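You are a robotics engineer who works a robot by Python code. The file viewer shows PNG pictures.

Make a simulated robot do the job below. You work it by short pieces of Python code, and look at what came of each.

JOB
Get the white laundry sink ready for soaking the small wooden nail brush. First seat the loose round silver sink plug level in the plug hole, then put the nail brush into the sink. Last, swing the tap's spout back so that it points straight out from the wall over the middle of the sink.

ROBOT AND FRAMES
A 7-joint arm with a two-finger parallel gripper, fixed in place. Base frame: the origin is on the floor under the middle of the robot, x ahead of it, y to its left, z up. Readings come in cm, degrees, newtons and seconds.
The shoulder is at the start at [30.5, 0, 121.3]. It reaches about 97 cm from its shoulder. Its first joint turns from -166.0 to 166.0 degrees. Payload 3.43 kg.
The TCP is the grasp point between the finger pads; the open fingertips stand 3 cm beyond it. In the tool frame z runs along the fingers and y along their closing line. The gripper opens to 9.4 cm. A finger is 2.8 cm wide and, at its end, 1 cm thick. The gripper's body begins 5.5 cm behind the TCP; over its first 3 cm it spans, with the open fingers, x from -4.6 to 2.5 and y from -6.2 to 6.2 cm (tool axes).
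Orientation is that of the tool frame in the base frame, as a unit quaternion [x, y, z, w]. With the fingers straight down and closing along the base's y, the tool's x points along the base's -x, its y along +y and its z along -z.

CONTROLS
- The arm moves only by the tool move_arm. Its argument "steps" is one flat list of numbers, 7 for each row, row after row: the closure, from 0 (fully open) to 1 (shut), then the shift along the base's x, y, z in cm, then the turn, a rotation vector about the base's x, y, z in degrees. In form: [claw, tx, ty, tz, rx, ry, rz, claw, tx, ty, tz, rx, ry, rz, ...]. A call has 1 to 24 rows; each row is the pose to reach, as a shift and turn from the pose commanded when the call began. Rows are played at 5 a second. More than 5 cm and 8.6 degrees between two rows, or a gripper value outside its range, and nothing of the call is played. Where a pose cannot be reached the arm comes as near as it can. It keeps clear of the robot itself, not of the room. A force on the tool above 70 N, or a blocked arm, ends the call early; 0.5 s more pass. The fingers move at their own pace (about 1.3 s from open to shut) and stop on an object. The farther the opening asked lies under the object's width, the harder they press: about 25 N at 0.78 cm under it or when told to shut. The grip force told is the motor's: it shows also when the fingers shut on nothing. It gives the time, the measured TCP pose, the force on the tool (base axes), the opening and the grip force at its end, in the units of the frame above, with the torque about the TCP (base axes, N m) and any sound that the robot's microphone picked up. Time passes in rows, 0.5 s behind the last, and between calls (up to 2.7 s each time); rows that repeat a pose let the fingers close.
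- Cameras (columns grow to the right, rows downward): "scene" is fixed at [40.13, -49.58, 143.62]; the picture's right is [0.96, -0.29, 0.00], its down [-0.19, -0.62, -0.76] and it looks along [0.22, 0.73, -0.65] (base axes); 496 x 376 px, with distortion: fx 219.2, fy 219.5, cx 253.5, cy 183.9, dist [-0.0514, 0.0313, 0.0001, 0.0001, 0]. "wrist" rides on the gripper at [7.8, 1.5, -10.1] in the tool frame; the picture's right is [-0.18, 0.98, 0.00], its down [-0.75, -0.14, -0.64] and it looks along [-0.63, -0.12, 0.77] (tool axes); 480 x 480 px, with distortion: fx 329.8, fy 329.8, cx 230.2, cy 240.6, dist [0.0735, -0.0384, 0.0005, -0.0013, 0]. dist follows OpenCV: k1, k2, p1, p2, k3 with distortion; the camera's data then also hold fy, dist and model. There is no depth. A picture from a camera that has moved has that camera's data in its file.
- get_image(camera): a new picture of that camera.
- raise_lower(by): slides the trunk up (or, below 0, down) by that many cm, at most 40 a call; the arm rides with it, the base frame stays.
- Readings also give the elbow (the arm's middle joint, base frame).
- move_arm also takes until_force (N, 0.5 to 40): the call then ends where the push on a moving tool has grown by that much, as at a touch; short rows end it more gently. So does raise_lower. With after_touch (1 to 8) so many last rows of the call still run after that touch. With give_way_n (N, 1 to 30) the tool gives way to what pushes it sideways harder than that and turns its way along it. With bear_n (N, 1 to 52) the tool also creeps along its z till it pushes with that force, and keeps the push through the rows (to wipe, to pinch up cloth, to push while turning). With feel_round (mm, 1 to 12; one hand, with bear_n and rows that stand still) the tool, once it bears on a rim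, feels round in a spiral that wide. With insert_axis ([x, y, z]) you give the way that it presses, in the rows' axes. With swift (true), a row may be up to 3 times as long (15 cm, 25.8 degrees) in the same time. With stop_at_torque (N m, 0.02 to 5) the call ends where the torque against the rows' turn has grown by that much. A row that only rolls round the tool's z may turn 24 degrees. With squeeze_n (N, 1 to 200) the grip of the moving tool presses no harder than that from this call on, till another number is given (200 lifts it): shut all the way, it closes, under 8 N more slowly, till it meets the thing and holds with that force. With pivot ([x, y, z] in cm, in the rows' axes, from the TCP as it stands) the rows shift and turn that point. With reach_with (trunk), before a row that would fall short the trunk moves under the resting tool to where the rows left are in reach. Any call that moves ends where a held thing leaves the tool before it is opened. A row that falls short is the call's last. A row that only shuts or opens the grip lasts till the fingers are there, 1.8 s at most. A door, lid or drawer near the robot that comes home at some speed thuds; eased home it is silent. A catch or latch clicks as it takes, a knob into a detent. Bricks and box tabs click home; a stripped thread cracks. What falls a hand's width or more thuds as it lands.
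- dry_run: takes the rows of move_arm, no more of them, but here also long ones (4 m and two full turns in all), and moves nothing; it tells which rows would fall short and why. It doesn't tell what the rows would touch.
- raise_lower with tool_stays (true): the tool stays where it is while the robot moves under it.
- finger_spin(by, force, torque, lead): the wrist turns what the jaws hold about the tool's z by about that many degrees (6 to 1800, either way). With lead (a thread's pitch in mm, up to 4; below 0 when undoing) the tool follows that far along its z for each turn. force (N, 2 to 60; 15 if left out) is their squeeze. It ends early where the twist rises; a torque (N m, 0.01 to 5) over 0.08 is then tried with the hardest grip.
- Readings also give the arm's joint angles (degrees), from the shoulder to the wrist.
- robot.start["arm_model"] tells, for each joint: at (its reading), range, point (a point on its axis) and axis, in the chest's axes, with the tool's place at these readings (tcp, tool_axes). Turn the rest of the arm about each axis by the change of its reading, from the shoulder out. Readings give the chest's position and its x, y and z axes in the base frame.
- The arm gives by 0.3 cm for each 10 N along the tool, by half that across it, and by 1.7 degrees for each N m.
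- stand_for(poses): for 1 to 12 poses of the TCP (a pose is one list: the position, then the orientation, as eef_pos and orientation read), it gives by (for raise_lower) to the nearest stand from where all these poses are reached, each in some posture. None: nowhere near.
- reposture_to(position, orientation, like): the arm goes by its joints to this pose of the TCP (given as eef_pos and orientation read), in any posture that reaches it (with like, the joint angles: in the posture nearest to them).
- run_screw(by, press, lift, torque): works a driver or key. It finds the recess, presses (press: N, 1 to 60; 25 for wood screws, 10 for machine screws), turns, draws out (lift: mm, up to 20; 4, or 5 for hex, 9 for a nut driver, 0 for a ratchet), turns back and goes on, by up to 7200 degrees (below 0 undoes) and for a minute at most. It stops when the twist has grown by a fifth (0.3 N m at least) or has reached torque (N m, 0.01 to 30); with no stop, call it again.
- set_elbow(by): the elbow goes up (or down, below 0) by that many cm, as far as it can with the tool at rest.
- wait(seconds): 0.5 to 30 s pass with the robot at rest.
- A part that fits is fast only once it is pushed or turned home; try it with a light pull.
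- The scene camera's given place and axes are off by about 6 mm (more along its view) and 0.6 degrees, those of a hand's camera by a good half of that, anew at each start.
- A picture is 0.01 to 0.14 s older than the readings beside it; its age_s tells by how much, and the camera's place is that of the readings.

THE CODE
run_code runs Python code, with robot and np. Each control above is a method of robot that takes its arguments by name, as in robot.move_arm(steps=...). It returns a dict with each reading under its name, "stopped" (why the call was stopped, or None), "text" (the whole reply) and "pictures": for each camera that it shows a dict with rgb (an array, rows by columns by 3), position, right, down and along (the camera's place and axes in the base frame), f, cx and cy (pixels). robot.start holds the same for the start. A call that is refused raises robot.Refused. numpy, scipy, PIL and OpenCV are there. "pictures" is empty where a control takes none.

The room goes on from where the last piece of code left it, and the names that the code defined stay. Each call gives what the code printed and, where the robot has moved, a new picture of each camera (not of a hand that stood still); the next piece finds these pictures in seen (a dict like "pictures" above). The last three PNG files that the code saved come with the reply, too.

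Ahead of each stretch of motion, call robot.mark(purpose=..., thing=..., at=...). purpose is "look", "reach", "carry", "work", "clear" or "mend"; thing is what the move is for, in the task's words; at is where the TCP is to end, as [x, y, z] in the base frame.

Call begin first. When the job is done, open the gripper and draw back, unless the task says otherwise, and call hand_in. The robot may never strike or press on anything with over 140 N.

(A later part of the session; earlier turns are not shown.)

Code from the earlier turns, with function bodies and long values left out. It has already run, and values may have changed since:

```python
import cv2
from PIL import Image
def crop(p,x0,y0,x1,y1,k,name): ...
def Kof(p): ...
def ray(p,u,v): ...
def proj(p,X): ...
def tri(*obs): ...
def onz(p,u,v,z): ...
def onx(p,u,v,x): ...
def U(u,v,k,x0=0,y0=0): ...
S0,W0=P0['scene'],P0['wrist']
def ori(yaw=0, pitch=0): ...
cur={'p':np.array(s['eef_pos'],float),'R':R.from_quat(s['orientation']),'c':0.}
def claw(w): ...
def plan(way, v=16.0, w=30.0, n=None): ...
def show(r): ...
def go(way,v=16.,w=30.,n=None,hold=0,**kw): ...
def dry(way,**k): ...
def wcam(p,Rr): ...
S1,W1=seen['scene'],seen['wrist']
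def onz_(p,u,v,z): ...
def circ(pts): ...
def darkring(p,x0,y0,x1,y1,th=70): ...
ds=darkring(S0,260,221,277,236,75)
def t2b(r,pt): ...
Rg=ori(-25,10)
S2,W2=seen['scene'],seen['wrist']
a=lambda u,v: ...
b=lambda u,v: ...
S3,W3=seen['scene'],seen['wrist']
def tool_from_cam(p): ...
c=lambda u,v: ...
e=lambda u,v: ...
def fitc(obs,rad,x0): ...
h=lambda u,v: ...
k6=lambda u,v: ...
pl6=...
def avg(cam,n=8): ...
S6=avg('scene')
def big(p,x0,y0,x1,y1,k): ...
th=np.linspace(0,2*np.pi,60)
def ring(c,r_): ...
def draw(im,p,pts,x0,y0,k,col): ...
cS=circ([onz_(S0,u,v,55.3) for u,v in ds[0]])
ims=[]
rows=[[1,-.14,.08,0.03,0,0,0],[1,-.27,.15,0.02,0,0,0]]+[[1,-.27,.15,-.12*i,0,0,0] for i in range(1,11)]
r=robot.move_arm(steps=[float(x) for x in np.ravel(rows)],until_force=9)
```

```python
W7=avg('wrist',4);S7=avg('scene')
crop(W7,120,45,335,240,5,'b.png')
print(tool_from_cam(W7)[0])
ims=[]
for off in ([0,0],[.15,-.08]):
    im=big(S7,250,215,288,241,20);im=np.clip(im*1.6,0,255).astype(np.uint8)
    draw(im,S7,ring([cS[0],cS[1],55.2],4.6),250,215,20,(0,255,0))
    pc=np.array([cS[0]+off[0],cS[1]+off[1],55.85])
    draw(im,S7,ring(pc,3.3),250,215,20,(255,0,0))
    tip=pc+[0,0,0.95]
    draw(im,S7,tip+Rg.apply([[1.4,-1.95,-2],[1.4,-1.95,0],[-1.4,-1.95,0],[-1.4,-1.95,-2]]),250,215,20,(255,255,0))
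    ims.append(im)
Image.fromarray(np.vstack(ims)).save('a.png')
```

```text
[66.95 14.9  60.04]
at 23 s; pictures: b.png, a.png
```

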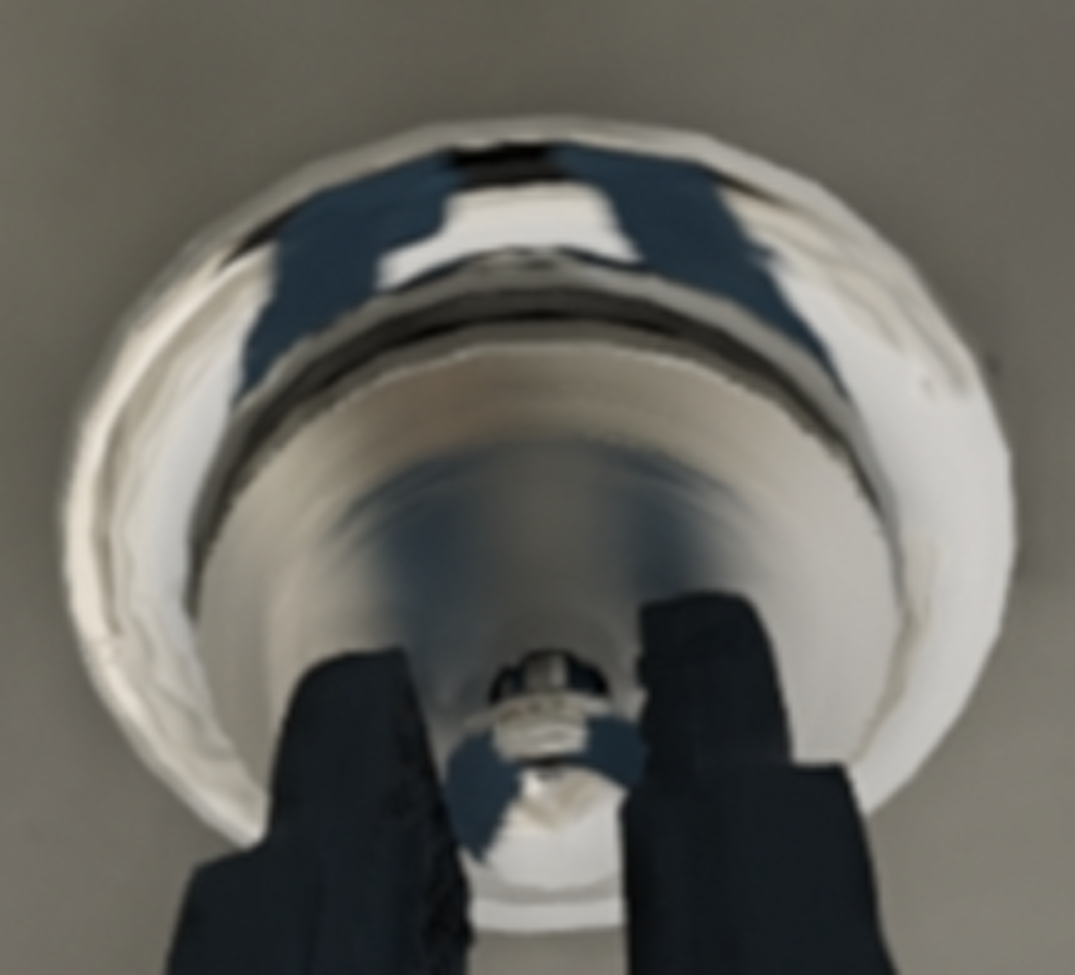

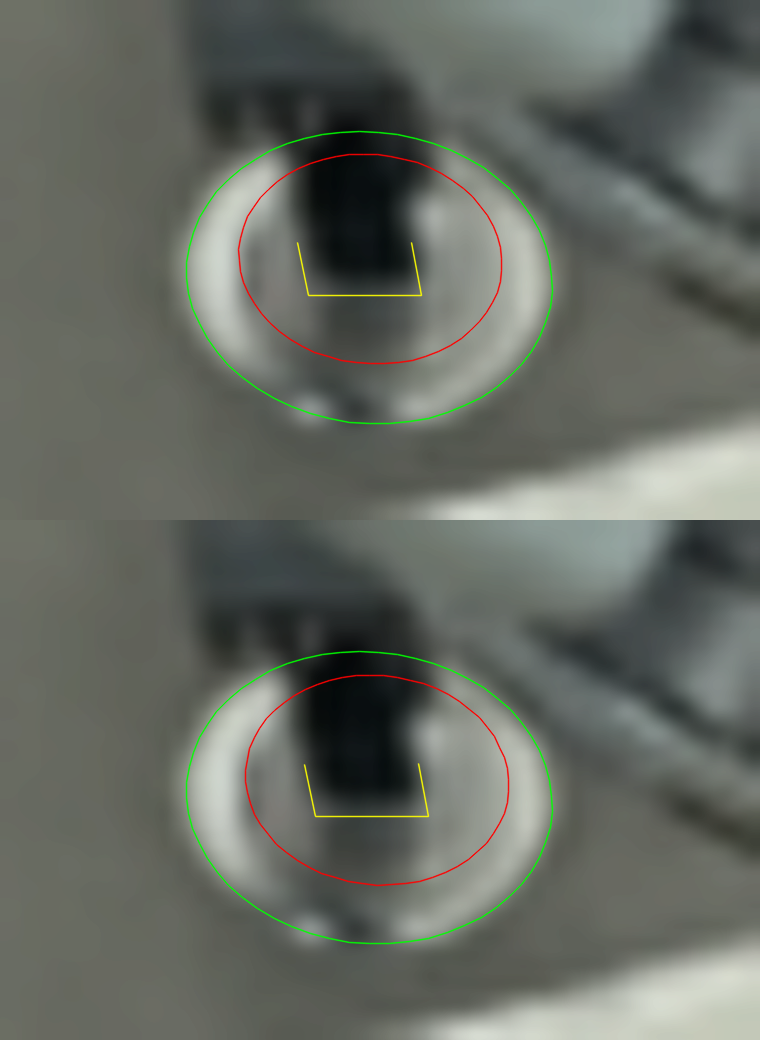

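```python
robot.mark(purpose="work",thing="sink plug",at=[67.2,15.01,59.5])
rows=[[1,0,0,-.25,0,0,0],[1,0,0,-.5,0,0,0],[1,0,0,-.5,0,0,0]]
r=robot.move_arm(steps=[float(x) for x in np.ravel(rows)]);print(r['text'])
W8=avg('wrist',2);crop(W8,120,45,335,240,5,'b.png');print(tool_from_cam(W8)[0])
```

```text
t: 23.3
eef_pos: [67.07, 15.07, 59.63]
orientation: [0.216, 0.972, -0.022, 0.086]
ft_force: [-0.7, -2.7, 13.5]
wrist_torque: [-0.02, -0.04, -0.02]
grip_width: 1.9
finger_force: 25.0
joint angles: [28.5, 59.8, -129.9, 97.8, 39.3, -66.3, 120.8]
elbow: [61.23, -13.03, 99.46]
joints allow a turn about the tool's z of: [110.0, -310.0]
trunk travel left (down, up): [-33.5, 15.5]
chest position: [30.69, -0.06, 121.89]
chest axes: [[1.0, 0.0, -0.0012], [0.0, 1.0, 0.0], [0.0012, 0.0, 1.0]]
[67.09 14.99 60.01]
at 23 s; pictures: scene, wrist, b.png
```

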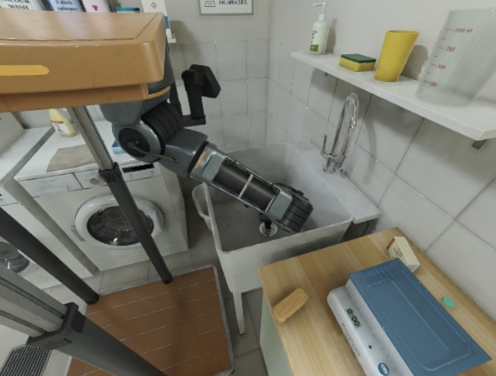

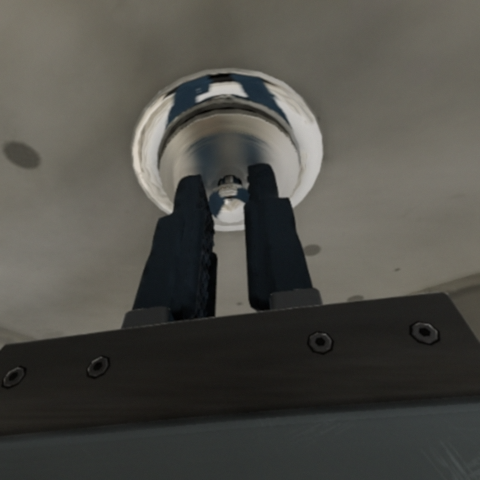

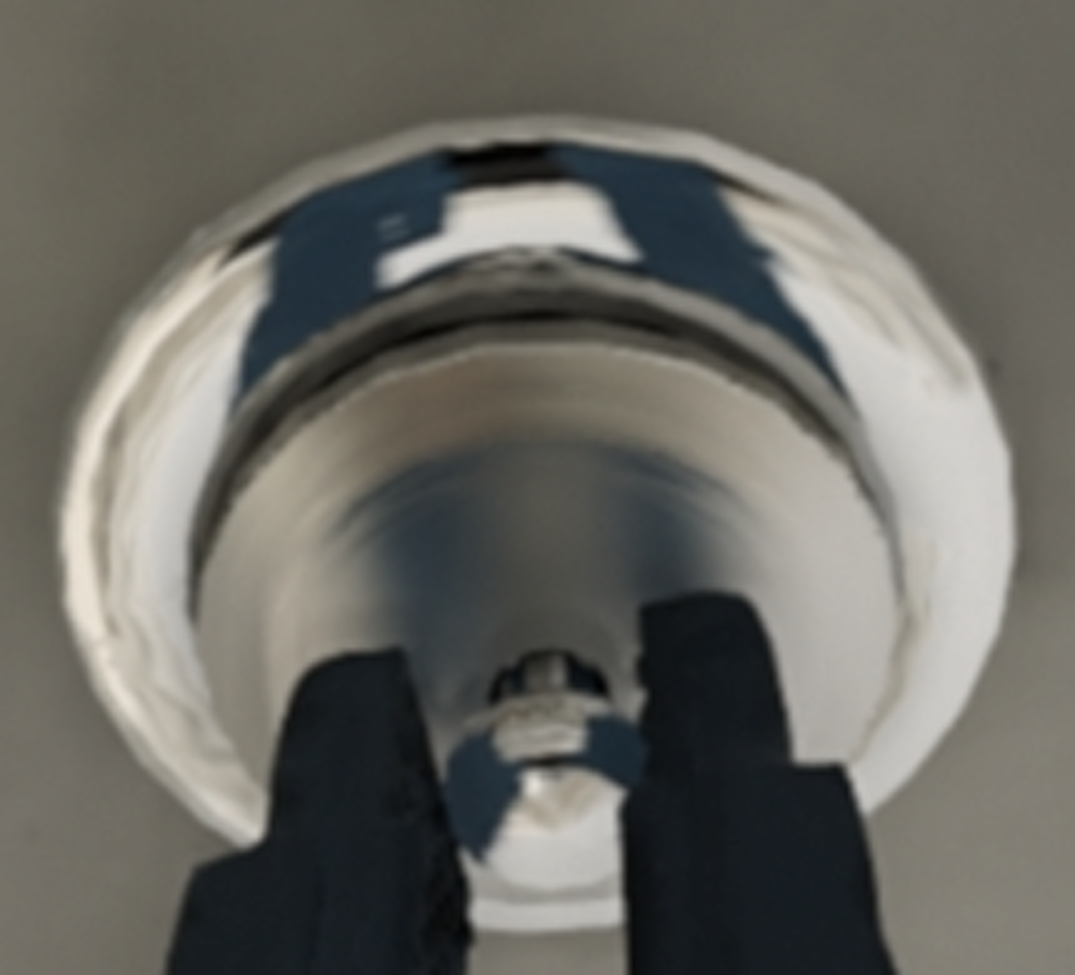

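```python
robot.mark(purpose="clear",thing="sink plug",at=[67.2,14,73])
cw=claw(5.0)
rows=[[1,0,0,.3,0,0,0],[1,0,0,.45,0,0,0],[cw,0,0,.45,0,0,0],[cw,0,0,.45,0,0,0]]
for dz,dy in [(0.9,0),(2.2,0),(4.3,0),(7,-.2),(9.7,-.5),(11.9,-.8),(13.3,-.95),(13.8,-1)]: rows.append([cw,0,dy,dz,0,0,0])
r=robot.move_arm(steps=[float(x) for x in np.ravel(rows)]);print(r['text'])
cur.update(p=np.array([67.2,14.0,73.0]),R=Rg,c=cw)
W9=avg('wrist',3);crop(W9,140,0,320,140,6,'a.png')
S9=avg('scene');crop(S9,250,215,288,241,20,'b.png')
```

```text
t: 27.3
eef_pos: [67.05, 14.04, 73.07]
orientation: [0.215, 0.973, -0.02, 0.086]
ft_force: [1.0, 1.0, 0.0]
wrist_torque: [0.01, 0.01, 0.0]
grip_width: 5.0
finger_force: 0.0
joint angles: [33.2, 70.9, -123.7, 117.1, 47.1, -76.9, 122.8]
elbow: [63.46, -17.83, 106.81]
joints allow a turn about the tool's z of: [120.0, -320.0]
trunk travel left (down, up): [-33.5, 15.5]
chest position: [30.61, 0.05, 121.85]
chest axes: [[1.0, 0.0, -0.0015], [0.0, 1.0, -0.0001], [0.0015, 0.0001, 1.0]]
at 27 s; pictures: scene, wrist, a.png, b.png
```

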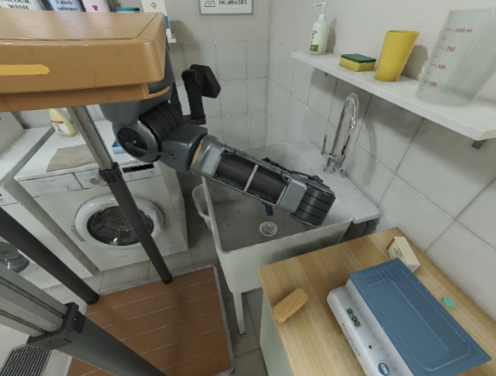

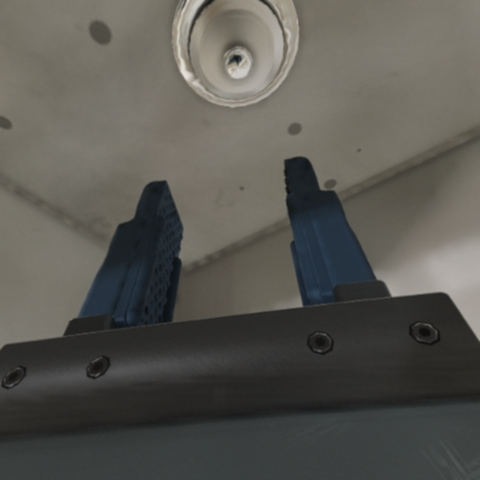

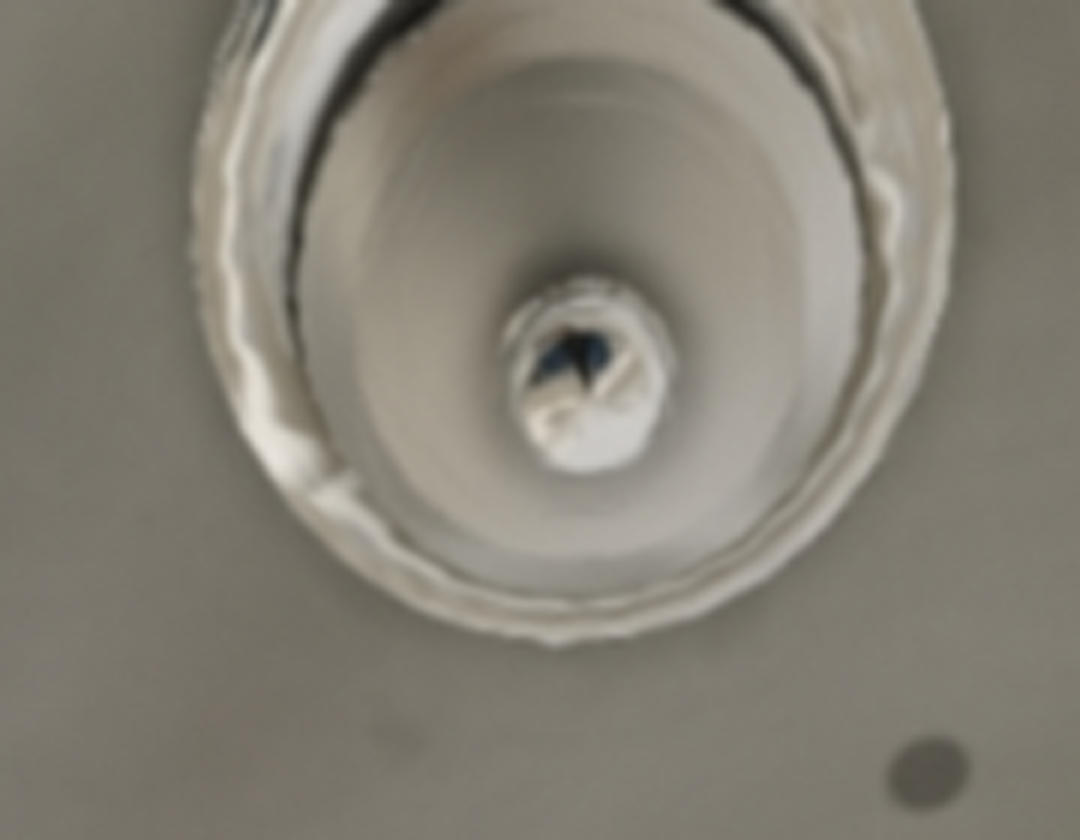

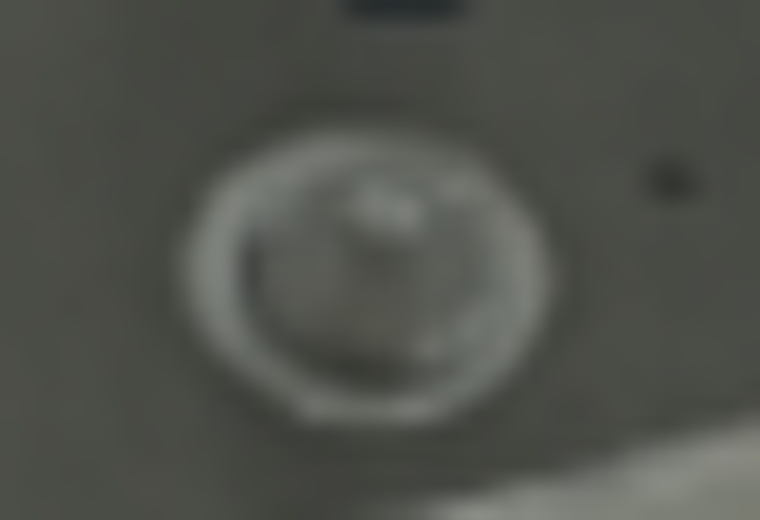

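```python
k9=lambda u,v:(W9,*U(u,v,6,140,0))
fl9=[(228,10),(198,140),(195,280),(235,430),(310,540),(420,615),(555,646),(700,615),(810,540),(895,420),(945,290),(953,170),(920,15)]
pl9=[(430,8),(345,110),(305,230),(303,350),(345,475),(430,560),(570,600),(700,565),(800,480),(855,360),(862,230),(820,100),(725,5)]
print(circ([onz_(*k9(u,v),55.2) for u,v in fl9]),[circ([onz_(*k9(u,v),z) for u,v in pl9]) for z in (55.7,56.05,56.4)],onz(*k9(590,395),58.3))
k7=lambda u,v:(W7,*U(u,v,5,120,45))
fl7=[(58,530),(72,420),(120,325),(205,228),(310,163),(430,122),(550,114),(700,131),(810,180),(900,255),(972,345),(1012,460),(1015,540),(1000,630),(955,722),(872,812),(72,630),(120,735),(190,812),(245,848)]
print(circ([onz_(*k7(u,v),55.2) for u,v in fl7]),[circ([onz_(*k7(u,v),z) for u,v in pl6]) for z in (55.7,56.05,56.4)])
br=[(255,545),(620,243),(750,380),(365,705)]
for z in (86,88,90):
    q=np.array([onz(S0,*U(u,v,14,255,270),z) for u,v in br]);ax=(q[1]+q[2]-q[0]-q[3])/2
    print(q.mean(0),np.linalg.norm(ax),np.linalg.norm((q[0]+q[1]-q[2]-q[3])/2),np.degrees(np.arctan2(ax[1],ax[0])))
crop(S9,240,215,496,376,5,'a.png')
```

```text
[67.46 14.78  4.56  0.04] [array([67.74, 14.71,  3.41,  0.03]), array([67.62, 14.77,  3.37,  0.03]), array([67.51, 14.83,  3.32,  0.03])] [67.56 14.82 58.3 ]
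[67.44 14.79  4.61  0.03] [array([67.76, 14.62,  3.43,  0.05]), array([67.52, 14.78,  3.34,  0.05]), array([67.28, 14.94,  3.24,  0.04])]
[ 55.41 -31.29  86.  ] 9.069520384232016 3.130814590485995 18.714633112317724
[ 54.87 -31.93  88.  ] 8.75803202780168 3.024867765704809 18.71423638283905
[ 54.34 -32.56  90.  ] 8.437072952155866 2.91892103353277 18.735598579668366
at 27 s; pictures: a.png
```

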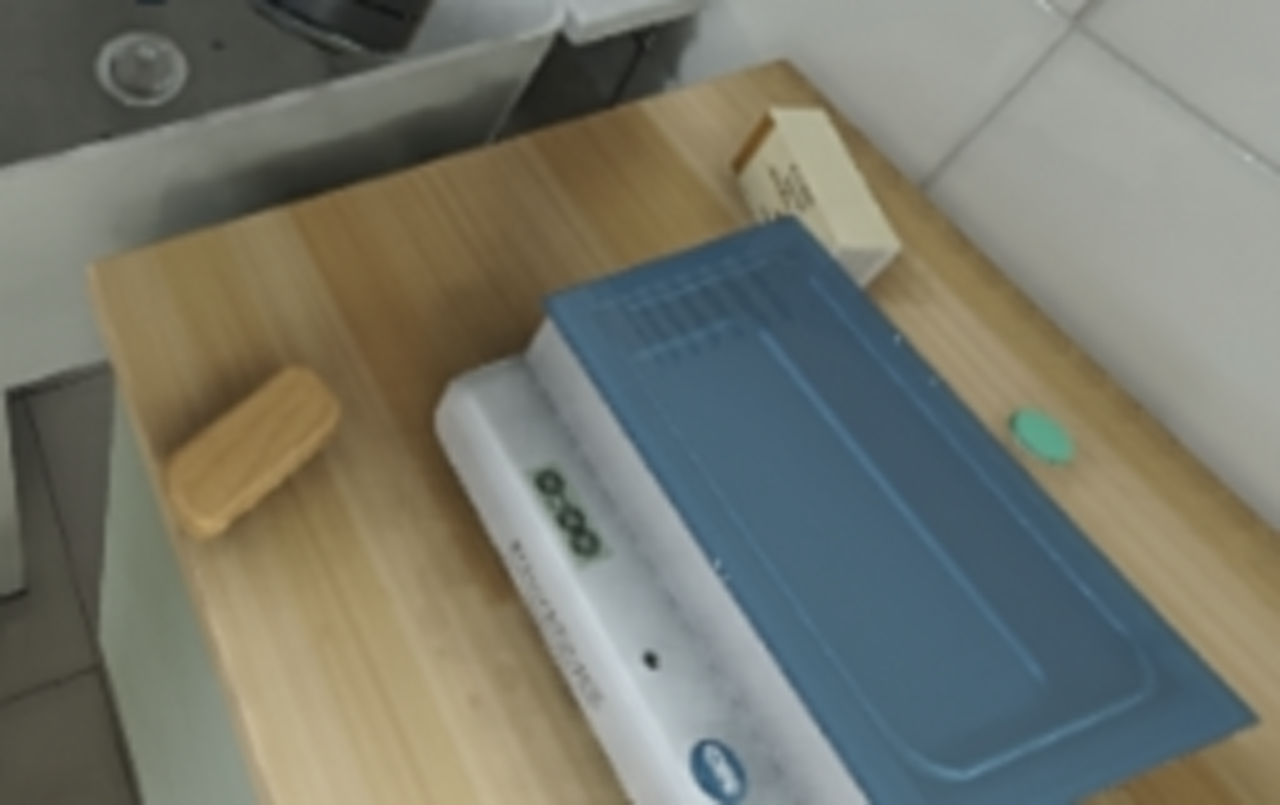

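```python
Rb=ori(18.7,0)
way=[((65.5,9,90),ori(-16,7),claw(6)),((61,-5,100.5),ori(0,3),claw(7)),((55,-25,100),Rb,claw(7))]
d=dry(way,v=16)
if 'every row is in reach' in d['text']:
    robot.mark(purpose="reach",thing="nail brush",at=[54.8,-32,90])
    r=go(way,v=16)
```

```text
24 3.5358617747307513 3.1264467333343253
every row is in reach
t: 33.0
eef_pos: [54.76, -25.02, 100.02]
orientation: [-0.161, 0.987, 0.002, 0.0]
ft_force: [-0.4, 0.1, -1.0]
wrist_torque: [-0.01, 0.01, -0.02]
grip_width: 6.92
finger_force: 0.1
joint angles: [106.7, 102.7, -99.2, 138.2, 91.9, -74.3, 11.5]
elbow: [22.76, -38.72, 130.29]
joints allow a turn about the tool's z of: [160.0, -180.0]
trunk travel left (down, up): [-33.5, 15.5]
chest position: [30.7, -0.06, 121.82]
chest axes: [[1.0, 0.0, -0.0011], [0.0, 1.0, 0.0006], [0.0011, -0.0006, 1.0]]
at 33 s; pictures: scene, wrist
```

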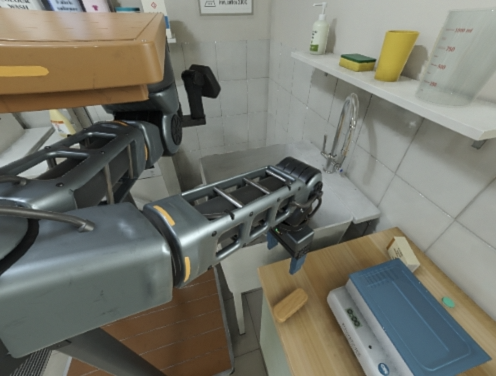

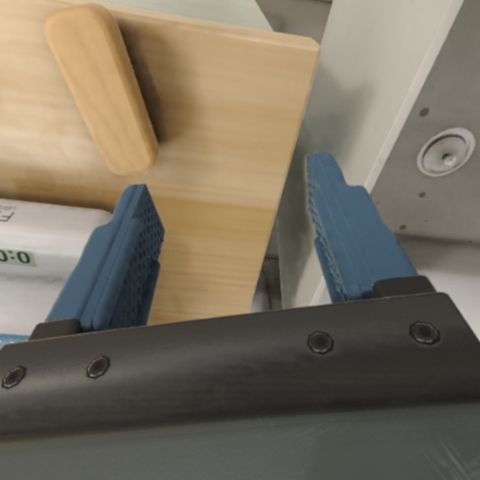

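```python
S10,W10=seen['scene'],seen['wrist']
crop(W10,25,0,185,195,5,'a.png')
print('table corner',tri((W10,321,41),(S9,*U(88,266,5,240,215))))
crop(S10,255,230,325,330,10,'b.png')
p10,R10=tool_from_cam(W10);print(p10)
print((proj(S10,t2b(r,[[1.4,-4.46,3],[-1.4,-4.46,3]]))-[255,230]+.5)*10)
```

```text
table corner (array([ 50.28, -19.54,  85.25]), [0.14, 0.14])
[ 54.88 -25.02 100.28]
[[363.22 466.21]
 [454.5  396.65]]
at 33 s; pictures: a.png, b.png
```

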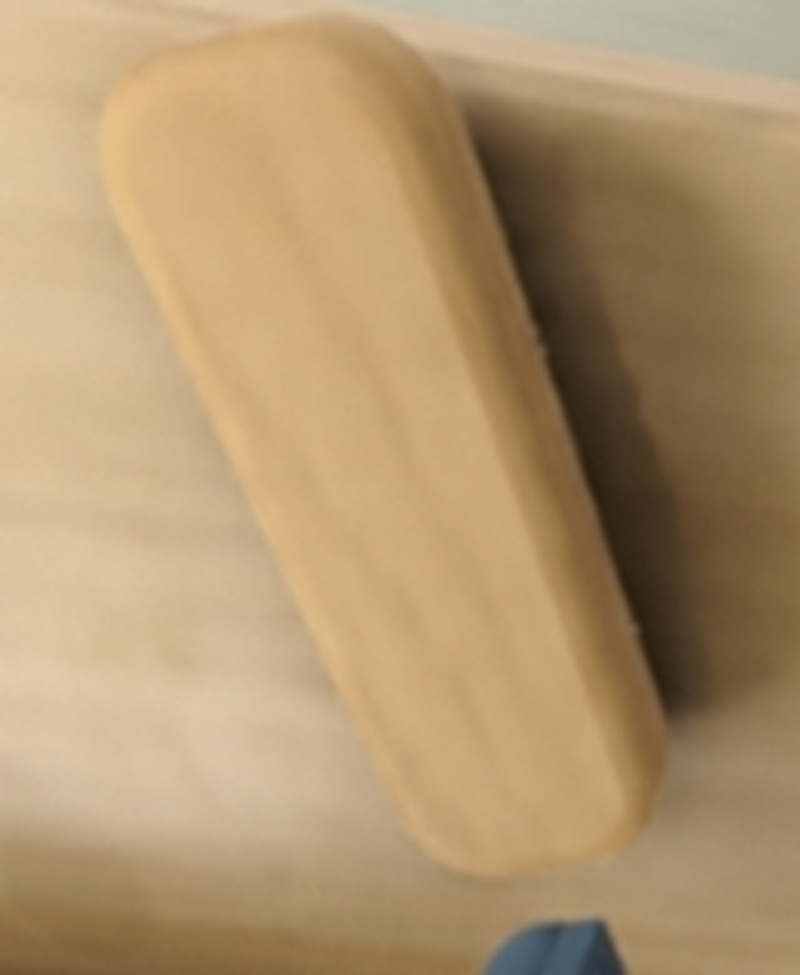

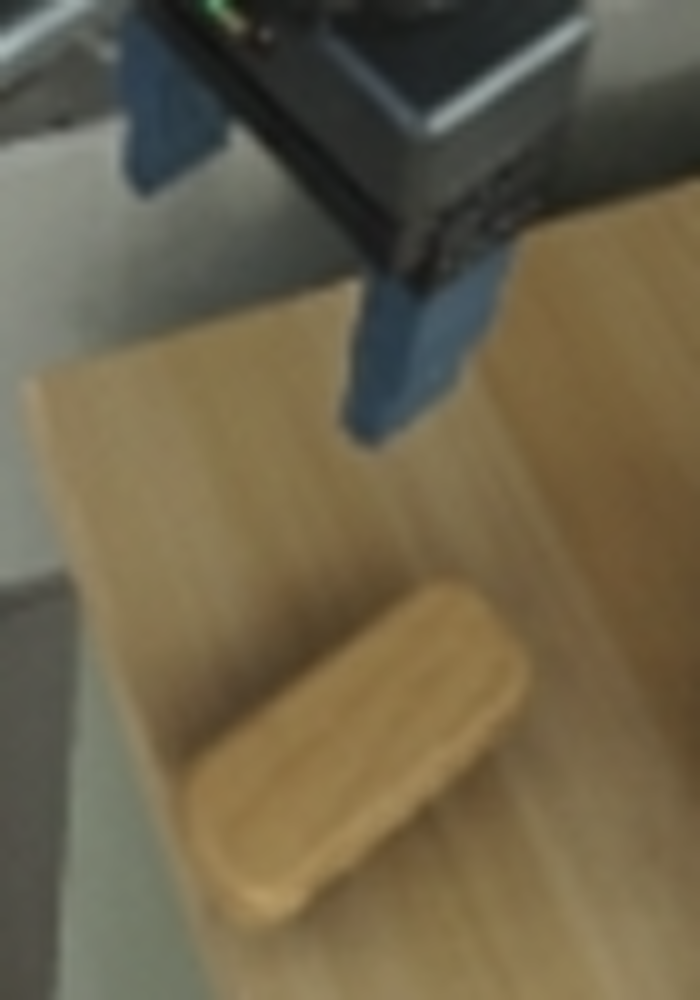

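```python
ow=[(100,130),(125,72),(220,35),(330,12),(400,35),(450,90),(550,370),(665,720),(662,790),(610,860),(490,880),(425,850),(330,680),(200,400),(110,200)]
os_=[(185,800),(215,755),(320,670),(435,580),(475,590),(530,665),(520,710),(400,830),(285,922),(245,925),(200,880)]
for z in (86,87,88,89,90):
    A=np.array([onz_(W10,*U(u,v,5,25,0),z) for u,v in ow],np.float32)[:,:2]
    B=np.array([onz_(S10,*U(u-12,v+16,10,255,230),z) for u,v in os_],np.float32)[:,:2]
    print(z,[np.round(np.hstack(cv2.minAreaRect(np.ascontiguousarray(X))),2) for X in (A,B)])
print('table corner',tri((W10,321,41),(S10,*U(22-12,380+16,10,255,230))))
```

```text
86 [array([ 55.7 , -33.15,  11.03,   4.7 ,  17.44]), array([ 54.79, -31.94,  10.17,   3.93,  18.72])]
87 [array([ 55.34, -32.85,  10.58,   4.51,  17.44]), array([ 54.53, -32.25,   9.99,   3.87,  18.72])]
88 [array([ 54.97, -32.56,  10.12,   4.31,  17.44]), array([ 54.28, -32.56,   9.81,   3.8 ,  18.72])]
89 [array([ 54.61, -32.26,   9.67,   4.12,  17.44]), array([ 54.02, -32.86,   9.64,   3.73,  18.72])]
90 [array([ 54.24, -31.97,   9.21,   3.92,  17.44]), array([ 53.77, -33.17,   9.46,   3.66,  18.72])]
table corner (array([ 50.19, -19.17,  83.97]), [0.12, 0.12])
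at 33 s; pictures: none, as the robot has not moved
```

```python
Rb=ori(18,0)
robot.mark(purpose="reach",thing="nail brush",at=[54.9,-32.6,89.5])
r=go([((54.95,-32,95),Rb,claw(7)),((54.95,-32.6,89.8),Rb,claw(7))],v=9)
```

```text
t: 35.5
eef_pos: [54.89, -32.49, 89.9]
orientation: [-0.157, 0.988, 0.001, -0.001]
ft_force: [0.5, -0.3, 0.0]
wrist_torque: [-0.01, -0.02, 0.0]
grip_width: 6.92
finger_force: 0.1
joint angles: [107.3, 94.3, -111.8, 125.2, 80.7, -69.8, 0.6]
elbow: [22.02, -39.51, 123.73]
joints allow a turn about the tool's z of: [180.0, -170.0]
trunk travel left (down, up): [-33.5, 15.5]
chest position: [30.7, -0.07, 121.82]
chest axes: [[1.0, 0.0, -0.0011], [0.0, 1.0, 0.0007], [0.0011, -0.0007, 1.0]]
at 36 s; pictures: scene, wrist
```

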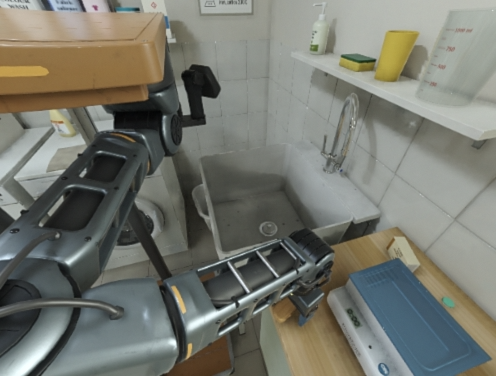

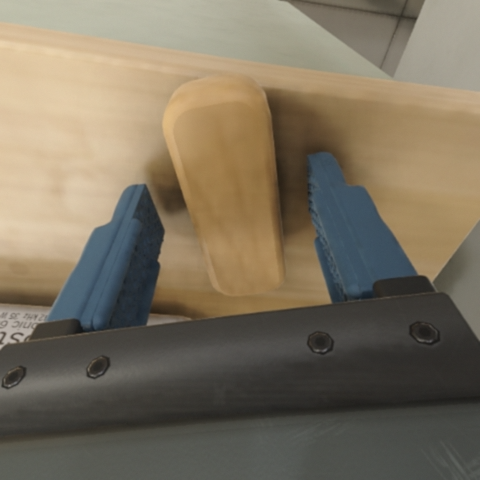

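```python
S11,W11=seen['scene'],seen['wrist']
crop(W11,140,60,320,310,4,'a.png')
o11=[(163,125),(168,100),(182,84),(215,76),(250,79),(264,92),(271,115),(278,200),(285,275),(280,288),(255,294),(225,295),(213,286),(188,205)]
print(tool_from_cam(W11)[0])
for z in (85,86,87,88,89):
    A=np.array([onz_(W10,*U(u,v,5,25,0),z) for u,v in ow],np.float32)[:,:2]
    B=np.array([onz_(W11,u,v,z) for u,v in o11],np.float32)[:,:2]
    print(z,[np.round(np.hstack(cv2.minAreaRect(np.ascontiguousarray(X))),2) for X in (A,B)],'table edge',onz(W11,455,253,z),onz(W10,272,232,z))
```

```text
[ 54.92 -32.6   90.11]
85 [array([ 56.07, -33.44,  11.49,   4.89,  17.44]), array([ 57.33, -31.81,  13.86,   4.9 ,  17.58])] table edge [ 58.55 -18.33  85.  ] [ 66.19 -19.07  85.  ]
86 [array([ 55.7 , -33.15,  11.03,   4.7 ,  17.44]), array([ 56.64, -31.92,  12.94,   4.57,  17.58])] table edge [ 57.78 -19.34  86.  ] [ 65.42 -19.34  86.  ]
87 [array([ 55.34, -32.85,  10.58,   4.51,  17.44]), array([ 55.95, -32.03,  12.02,   4.25,  17.58])] table edge [ 57.01 -20.34  87.  ] [ 64.65 -19.62  87.  ]
88 [array([ 54.97, -32.56,  10.12,   4.31,  17.44]), array([ 55.26, -32.15,  11.1 ,   3.92,  17.58])] table edge [ 56.24 -21.35  88.  ] [ 63.89 -19.89  88.  ]
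89 [array([ 54.61, -32.26,   9.67,   4.12,  17.44]), array([ 54.57, -32.26,  10.18,   3.6 ,  17.58])] table edge [ 55.47 -22.35  89.  ] [ 63.12 -20.17  89.  ]
at 36 s; pictures: a.png
```

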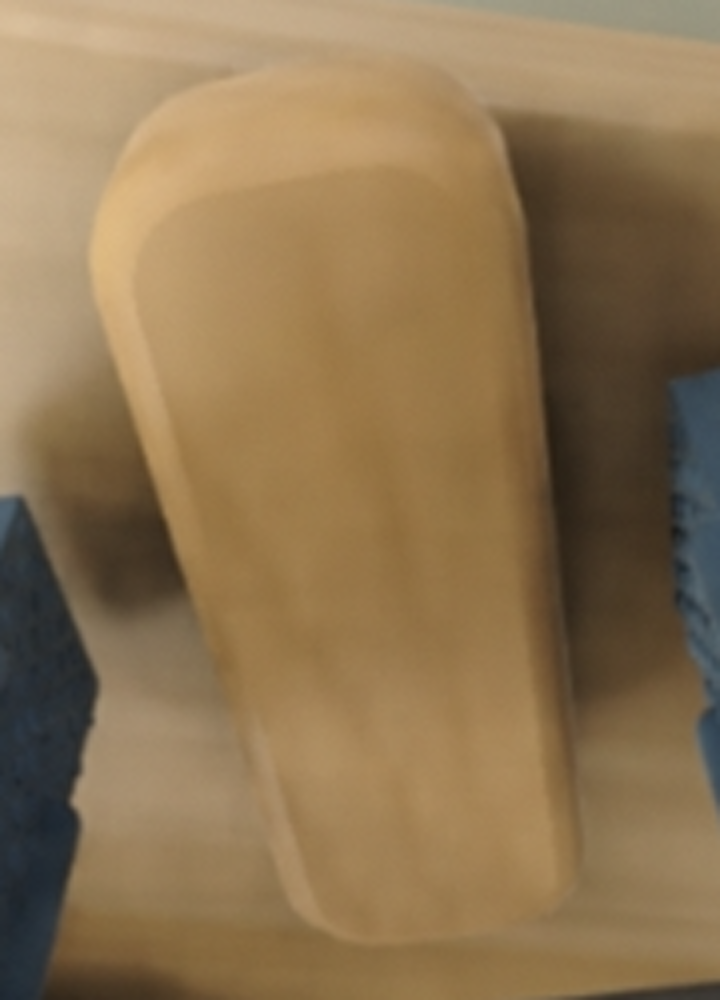

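```python
r=go([((54.8,-32.55,89.75),Rb,1.0)],n=3,hold=3,squeeze_n=20)
if 2.8<r['grip_width']<4.3:
    robot.mark(purpose="carry",thing="nail brush",at=[64,26,58.7])
    r=go([((55,-31.5,95.5),Rb,1),((58,-14,98.5),Rb,1),((62.5,13,95),Rb,1)],v=16)
```

```text
t: 37.9
eef_pos: [54.58, -32.57, 89.9]
orientation: [-0.158, 0.987, 0.001, -0.001]
ft_force: [0.7, -0.3, 1.6]
mean force: [0.94, -0.22, 1.85]
wrist_torque: [-0.04, -0.09, 0.04]
grip_width: 3.55
finger_force: 19.7
joint angles: [107.7, 94.3, -111.8, 125.5, 80.6, -69.8, 0.4]
elbow: [21.91, -39.45, 123.56]
joints allow a turn about the tool's z of: [180.0, -170.0]
trunk travel left (down, up): [-33.5, 15.5]
chest position: [30.71, -0.07, 121.82]
chest axes: [[1.0, 0.0, -0.0011], [0.0, 1.0, 0.0007], [0.0011, -0.0007, 1.0]]
t: 43.3
eef_pos: [62.23, 12.88, 95.06]
orientation: [-0.157, 0.988, 0.002, -0.001]
ft_force: [-0.2, -0.2, -0.8]
wrist_torque: [0.0, 0.0, 0.0]
grip_width: 3.55
finger_force: 19.9
joint angles: [39.1, 91.7, -101.9, 138.3, 82.2, -80.7, 81.5]
elbow: [64.26, -22.54, 121.94]
joints allow a turn about the tool's z of: [90.0, -250.0]
trunk travel left (down, up): [-33.5, 15.5]
chest position: [30.69, -0.13, 121.35]
chest axes: [[1.0, 0.0, -0.0015], [0.0, 1.0, 0.0], [0.0015, 0.0, 1.0]]
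at 43 s; pictures: scene, wrist
```

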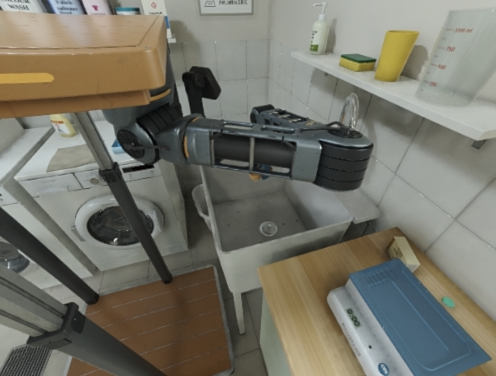

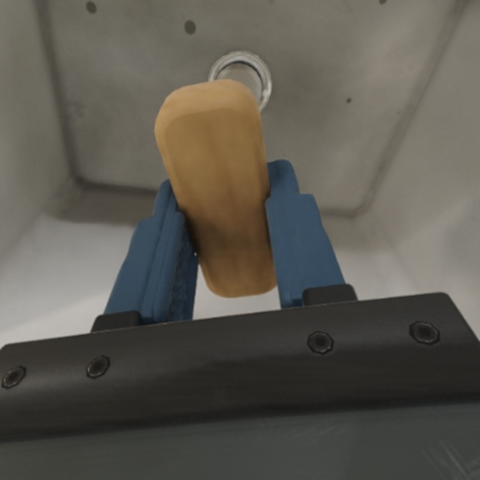

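```python
robot.mark(purpose="carry",thing="nail brush",at=[63.5,25.5,58.7])
r=go([((63.3,23,82),Rb,1),((63.5,25.5,61),Rb,1)],v=15)
if not r['stopped']:
    r=go([((63.5,25.5,57.3),Rb,1)],n=12,until_force=3)
```

```text
t: 47.5
eef_pos: [63.21, 25.53, 60.94]
orientation: [-0.157, 0.988, 0.002, -0.001]
ft_force: [0.1, -0.8, -0.4]
wrist_torque: [0.01, 0.0, 0.0]
grip_width: 3.55
finger_force: 19.8
joint angles: [14.2, 61.3, -124.8, 94.4, 54.4, -62.3, 80.3]
elbow: [64.57, -5.27, 100.17]
joints allow a turn about the tool's z of: [140.0, -270.0]
trunk travel left (down, up): [-33.0, 16.0]
chest position: [30.69, -0.08, 121.32]
chest axes: [[1.0, 0.0, -0.0016], [0.0, 1.0, -0.0004], [0.0016, 0.0004, 1.0]]
t: 49.8
eef_pos: [63.15, 25.44, 58.93]
orientation: [-0.157, 0.988, 0.002, -0.001]
ft_force: [0.1, 0.5, -0.1]
wrist_torque: [0.0, 0.05, -0.01]
grip_width: 3.55
finger_force: 20.4
joint angles: [13.8, 59.2, -125.2, 91.3, 53.4, -61.0, 79.0]
elbow: [63.9, -5.01, 98.8]
joints allow a turn about the tool's z of: [140.0, -270.0]
trunk travel left (down, up): [-33.0, 16.0]
chest position: [30.69, -0.08, 121.32]
chest axes: [[1.0, 0.0, -0.0015], [0.0, 1.0, -0.0004], [0.0015, 0.0004, 1.0]]
stopped in row 9: the force on the tool changed by as much as was asked; the commanded pose now lies on the row's line, as far along as the tool got
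at 50 s; pictures: scene, wrist
```

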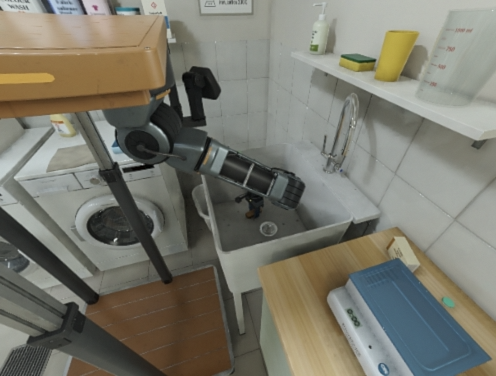

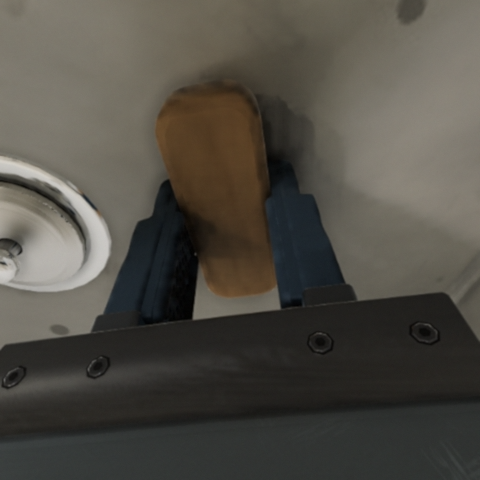

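```python
W12=seen['wrist']
Image.fromarray(np.hstack([big(W3,55,245,135,340,6)[:560],np.vstack([big(W1,155,295,225,330,8),big(W2,75,220,145,255,8)])])).save('a.png')
crop(W12,0,140,130,305,6,'b.png')
sp=lambda u,v:(S6,*U(u,v,10,300,85))
for x in (82,84,86,88): print(x,onx(*sp(448,695),x),onx(*sp(530,420),x),onx(*sp(552,250),x))
for x in (94,95): print(x,onx(*sp(335,690),x),onx(*sp(440,280),x),onx(*sp(412,855),x),onx(W2,198,271,x))
```

```text
82 [ 82.    -5.02 108.51] [ 82.    -4.91 117.26] [ 82.    -3.86 121.6 ]
84 [ 84.    -2.89 106.83] [ 84.    -2.77 116.  ] [ 84.    -1.67 120.55]
86 [ 86.    -0.76 105.15] [ 86.    -0.64 114.74] [ 86.     0.51 119.5 ]
88 [ 88.     1.37 103.47] [ 88.     1.49 113.48] [ 88.     2.7  118.44]
94 [94.   14.03 94.82] [ 94.    14.32 112.22] [94.    7.02 91.35] [94.   22.87 91.94]
95 [95.   15.22 93.91] [ 95.    15.51 111.64] [95.    8.07 90.38] [95.   22.   91.01]
at 50 s; pictures: a.png, b.png
```

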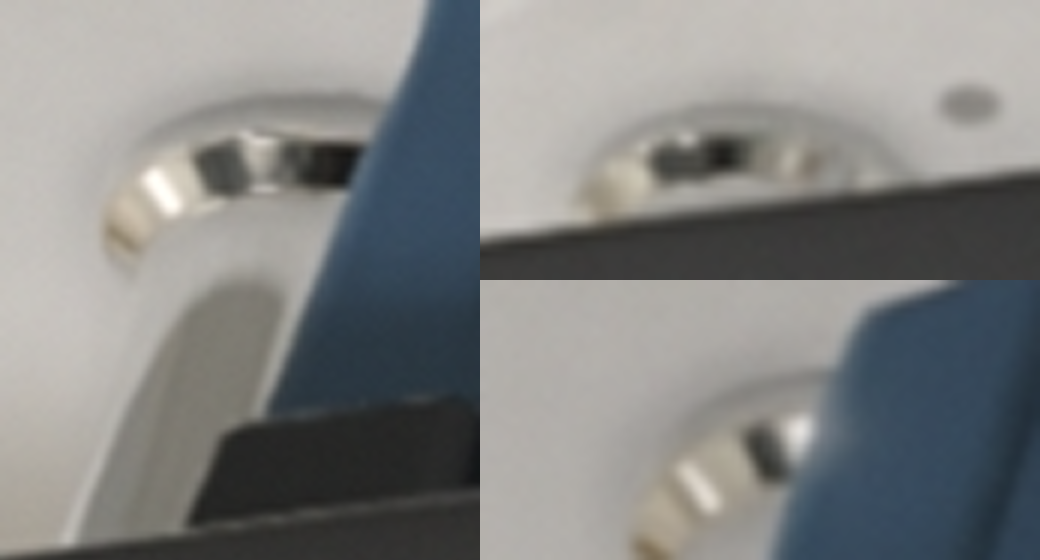

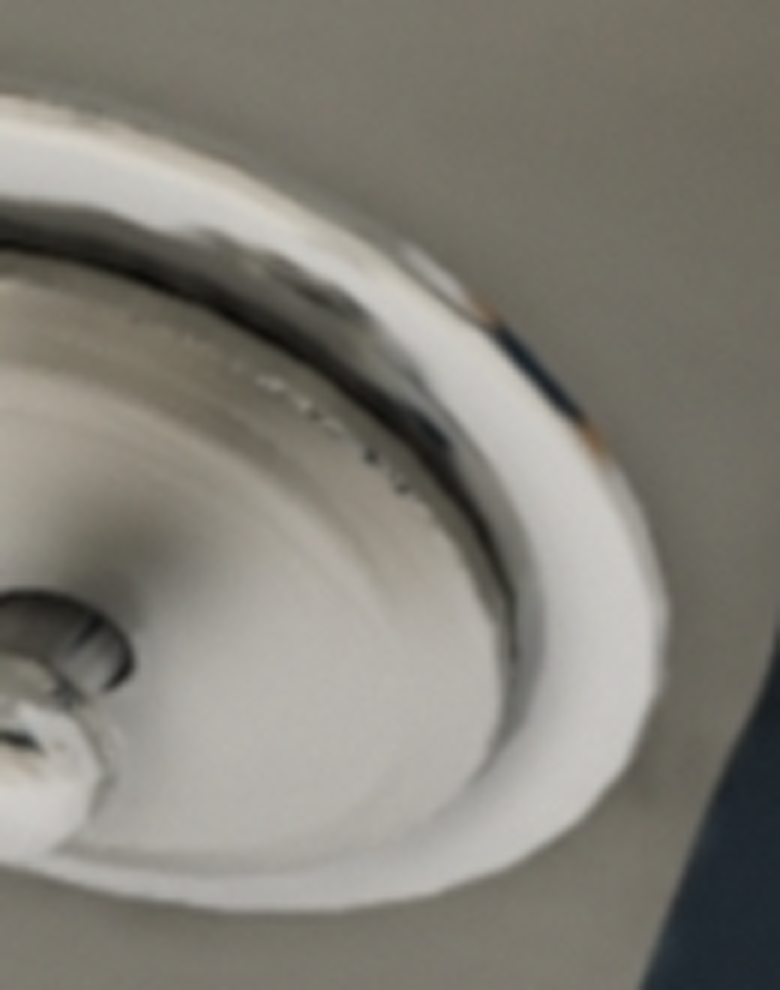

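```python
cur.update(p=np.array([63.5,25.5,58.9]),R=Rb,c=1.)
robot.mark(purpose="clear",thing="nail brush",at=[63.5,25.5,66])
cw=claw(7)
rows=[[cw,0,0,0,0,0,0]]+[[cw,0,0,dz,0,0,0] for dz in (0.4,1.6,3.6,5.7,7.1)]
r=robot.move_arm(steps=[float(x) for x in np.ravel(rows)]);print(r['text'])
cur.update(p=np.array([63.5,25.5,66.0]),c=cw)
way=[((64.5,23.5,82),ori(18,5),cw),((68,14,99),ori(22,27),cw),((73.5,-4,111),ori(33,63),cw)]
d=dry(way,v=16)
if 'every row is in reach' in d['text']:
    robot.mark(purpose="reach",thing="tap's spout",at=[86.5,0,109])
    r=go(way,v=16)
```

```text
t: 52.0
eef_pos: [63.41, 25.57, 66.01]
orientation: [-0.157, 0.988, 0.002, -0.002]
ft_force: [0.7, -0.3, -0.2]
wrist_torque: [-0.01, 0.03, 0.02]
grip_width: 6.99
finger_force: 0.0
joint angles: [16.1, 65.1, -122.1, 101.8, 56.5, -67.1, 81.8]
elbow: [65.57, -6.61, 102.5]
joints allow a turn about the tool's z of: [140.0, -270.0]
trunk travel left (down, up): [-33.0, 16.0]
chest position: [30.69, -0.09, 121.32]
chest axes: [[1.0, 0.0, -0.0015], [0.0, 1.0, -0.0003], [0.0015, 0.0003, 1.0]]
24 3.388967878278097 5.647503163897731
would fall short: row 15, 16, 17, 18, 19, 20, 21, 22, 23, 24 (row 15: joint 4 at its end (1 is at the shoulder); short by 0.7 cm and 1.0 degrees; another posture of the arm reaches the last pose; with reach_with the robot looks for a place from which the rows are in reach)
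at 52 s; pictures: scene, wrist
```

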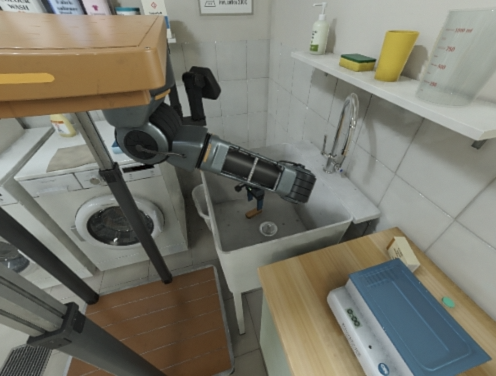

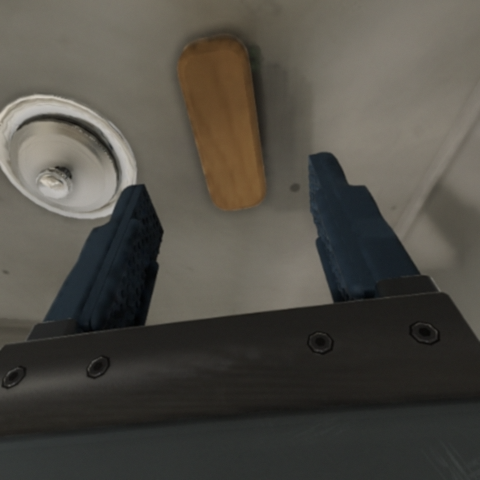

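```python
ST=avg('scene');AX=np.array([94.8,15.0])
def spout(ax,leg,z0,zend):
    ax=np.array(ax);leg=np.array(leg);Rr=np.linalg.norm(leg-ax)/2;t=np.linspace(0,np.pi,30)
    xy=ax+np.outer((1-np.cos(t))/2,leg-ax)
    return np.vstack([[*ax,94],np.c_[xy,z0+Rr*np.sin(t)],[*leg,zend]])
ims=[]
for x in (83,85,87,89):
    L=onx(*sp(448,695),x)
    z0=min(np.arange(105,120,.1),key=lambda z:abs(proj(ST,spout(AX,L[:2],z,L[2]))[:,1].min()-U(0,105,10,0,85)[1]))
    im=big(ST,325,85,365,170,10);draw(im,ST,spout(AX,L[:2],z0,L[2]),325,85,10,(255,0,0));ims.append(im);print(L,z0)
Image.fromarray(np.hstack(ims)).save('a.png')
way=[((65.5,23.5,82),ori(18,5),cw),((71,15,99),ori(21,24),cw),((76,1,110),ori(28,50),cw)]
d=dry(way,v=16)
```

```text
[ 83.    -3.95 107.67] 109.99999999999972
[ 85.    -1.82 105.99] 111.09999999999965
[ 87.     0.31 104.31] 112.19999999999959
[ 89.     2.43 102.64] 113.19999999999953
24 3.153131319412455 4.488889403064925
every row is in reach
at 52 s; pictures: scene, wrist, a.png
```

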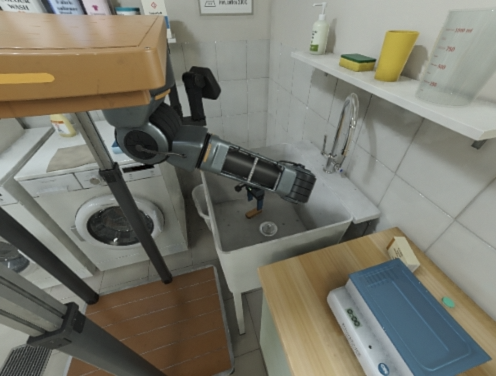

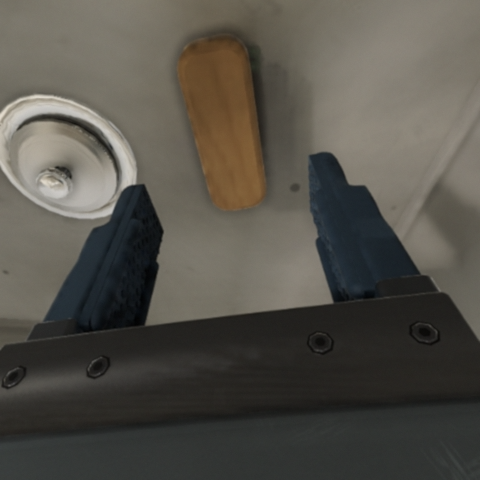

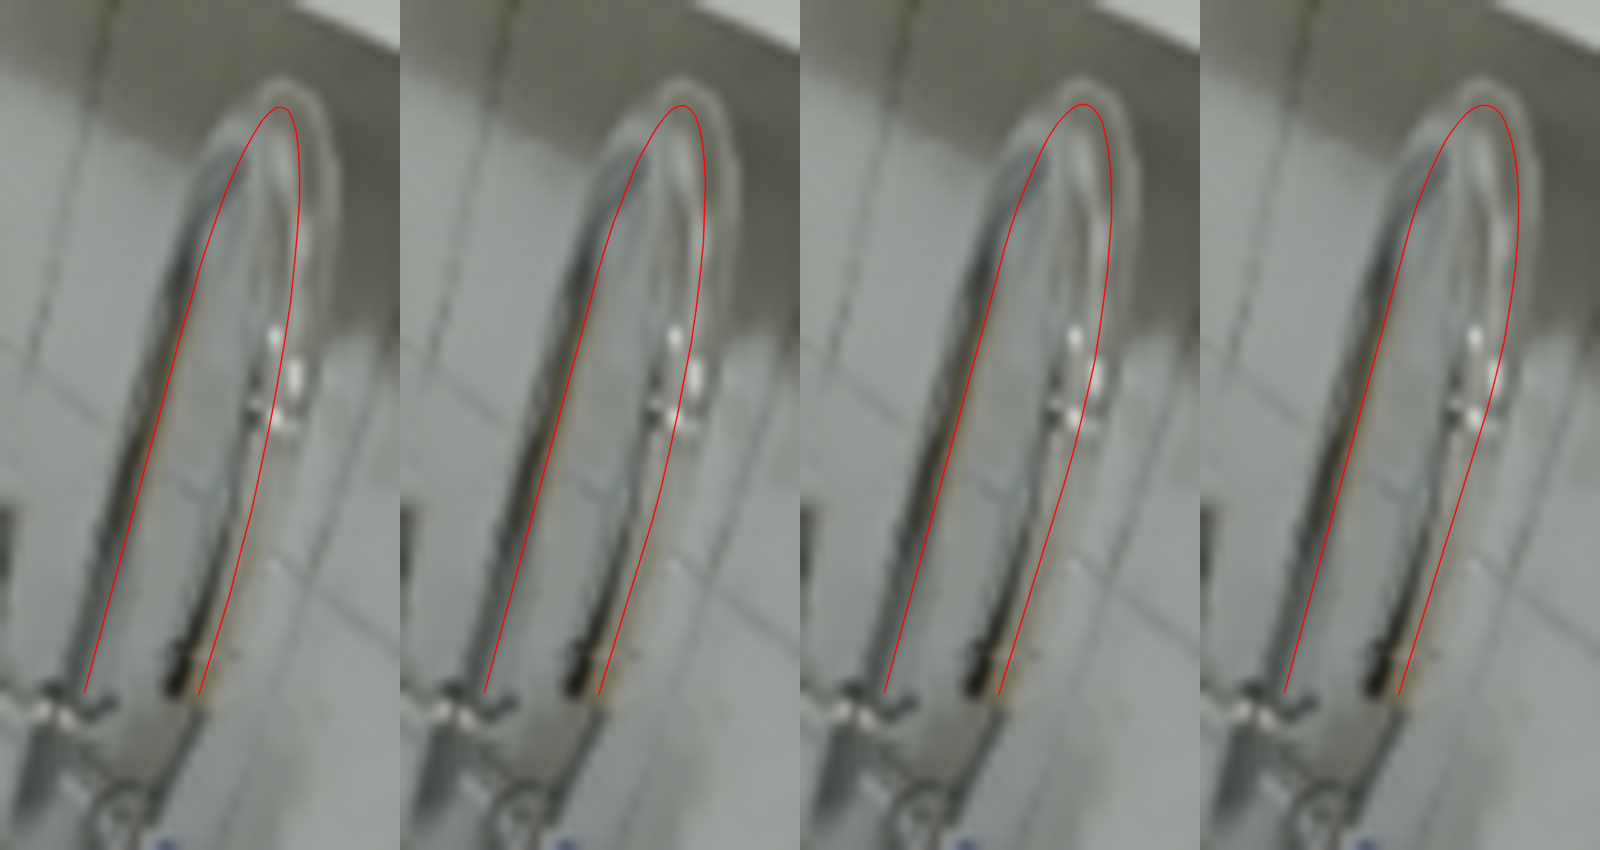

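```python
robot.mark(purpose="reach",thing="tap's spout",at=[85.5,-1,109.5])
r=go(way,v=16)
```

```text
t: 57.5
eef_pos: [75.7, 0.93, 109.98]
orientation: [-0.22, 0.879, 0.101, 0.411]
ft_force: [-0.4, 0.8, 0.2]
wrist_torque: [0.01, -0.06, -0.01]
grip_width: 6.99
finger_force: 0.1
joint angles: [75.2, 95.3, -88.6, 142.8, 55.2, -51.2, 54.8]
elbow: [44.48, -37.82, 124.9]
joints allow a turn about the tool's z of: [160.0, -60.0]
trunk travel left (down, up): [-33.0, 16.0]
chest position: [30.58, 0.02, 121.25]
chest axes: [[1.0, -0.0001, -0.0014], [0.0001, 1.0, 0.0004], [0.0014, -0.0004, 1.0]]
at 58 s; pictures: scene, wrist
```

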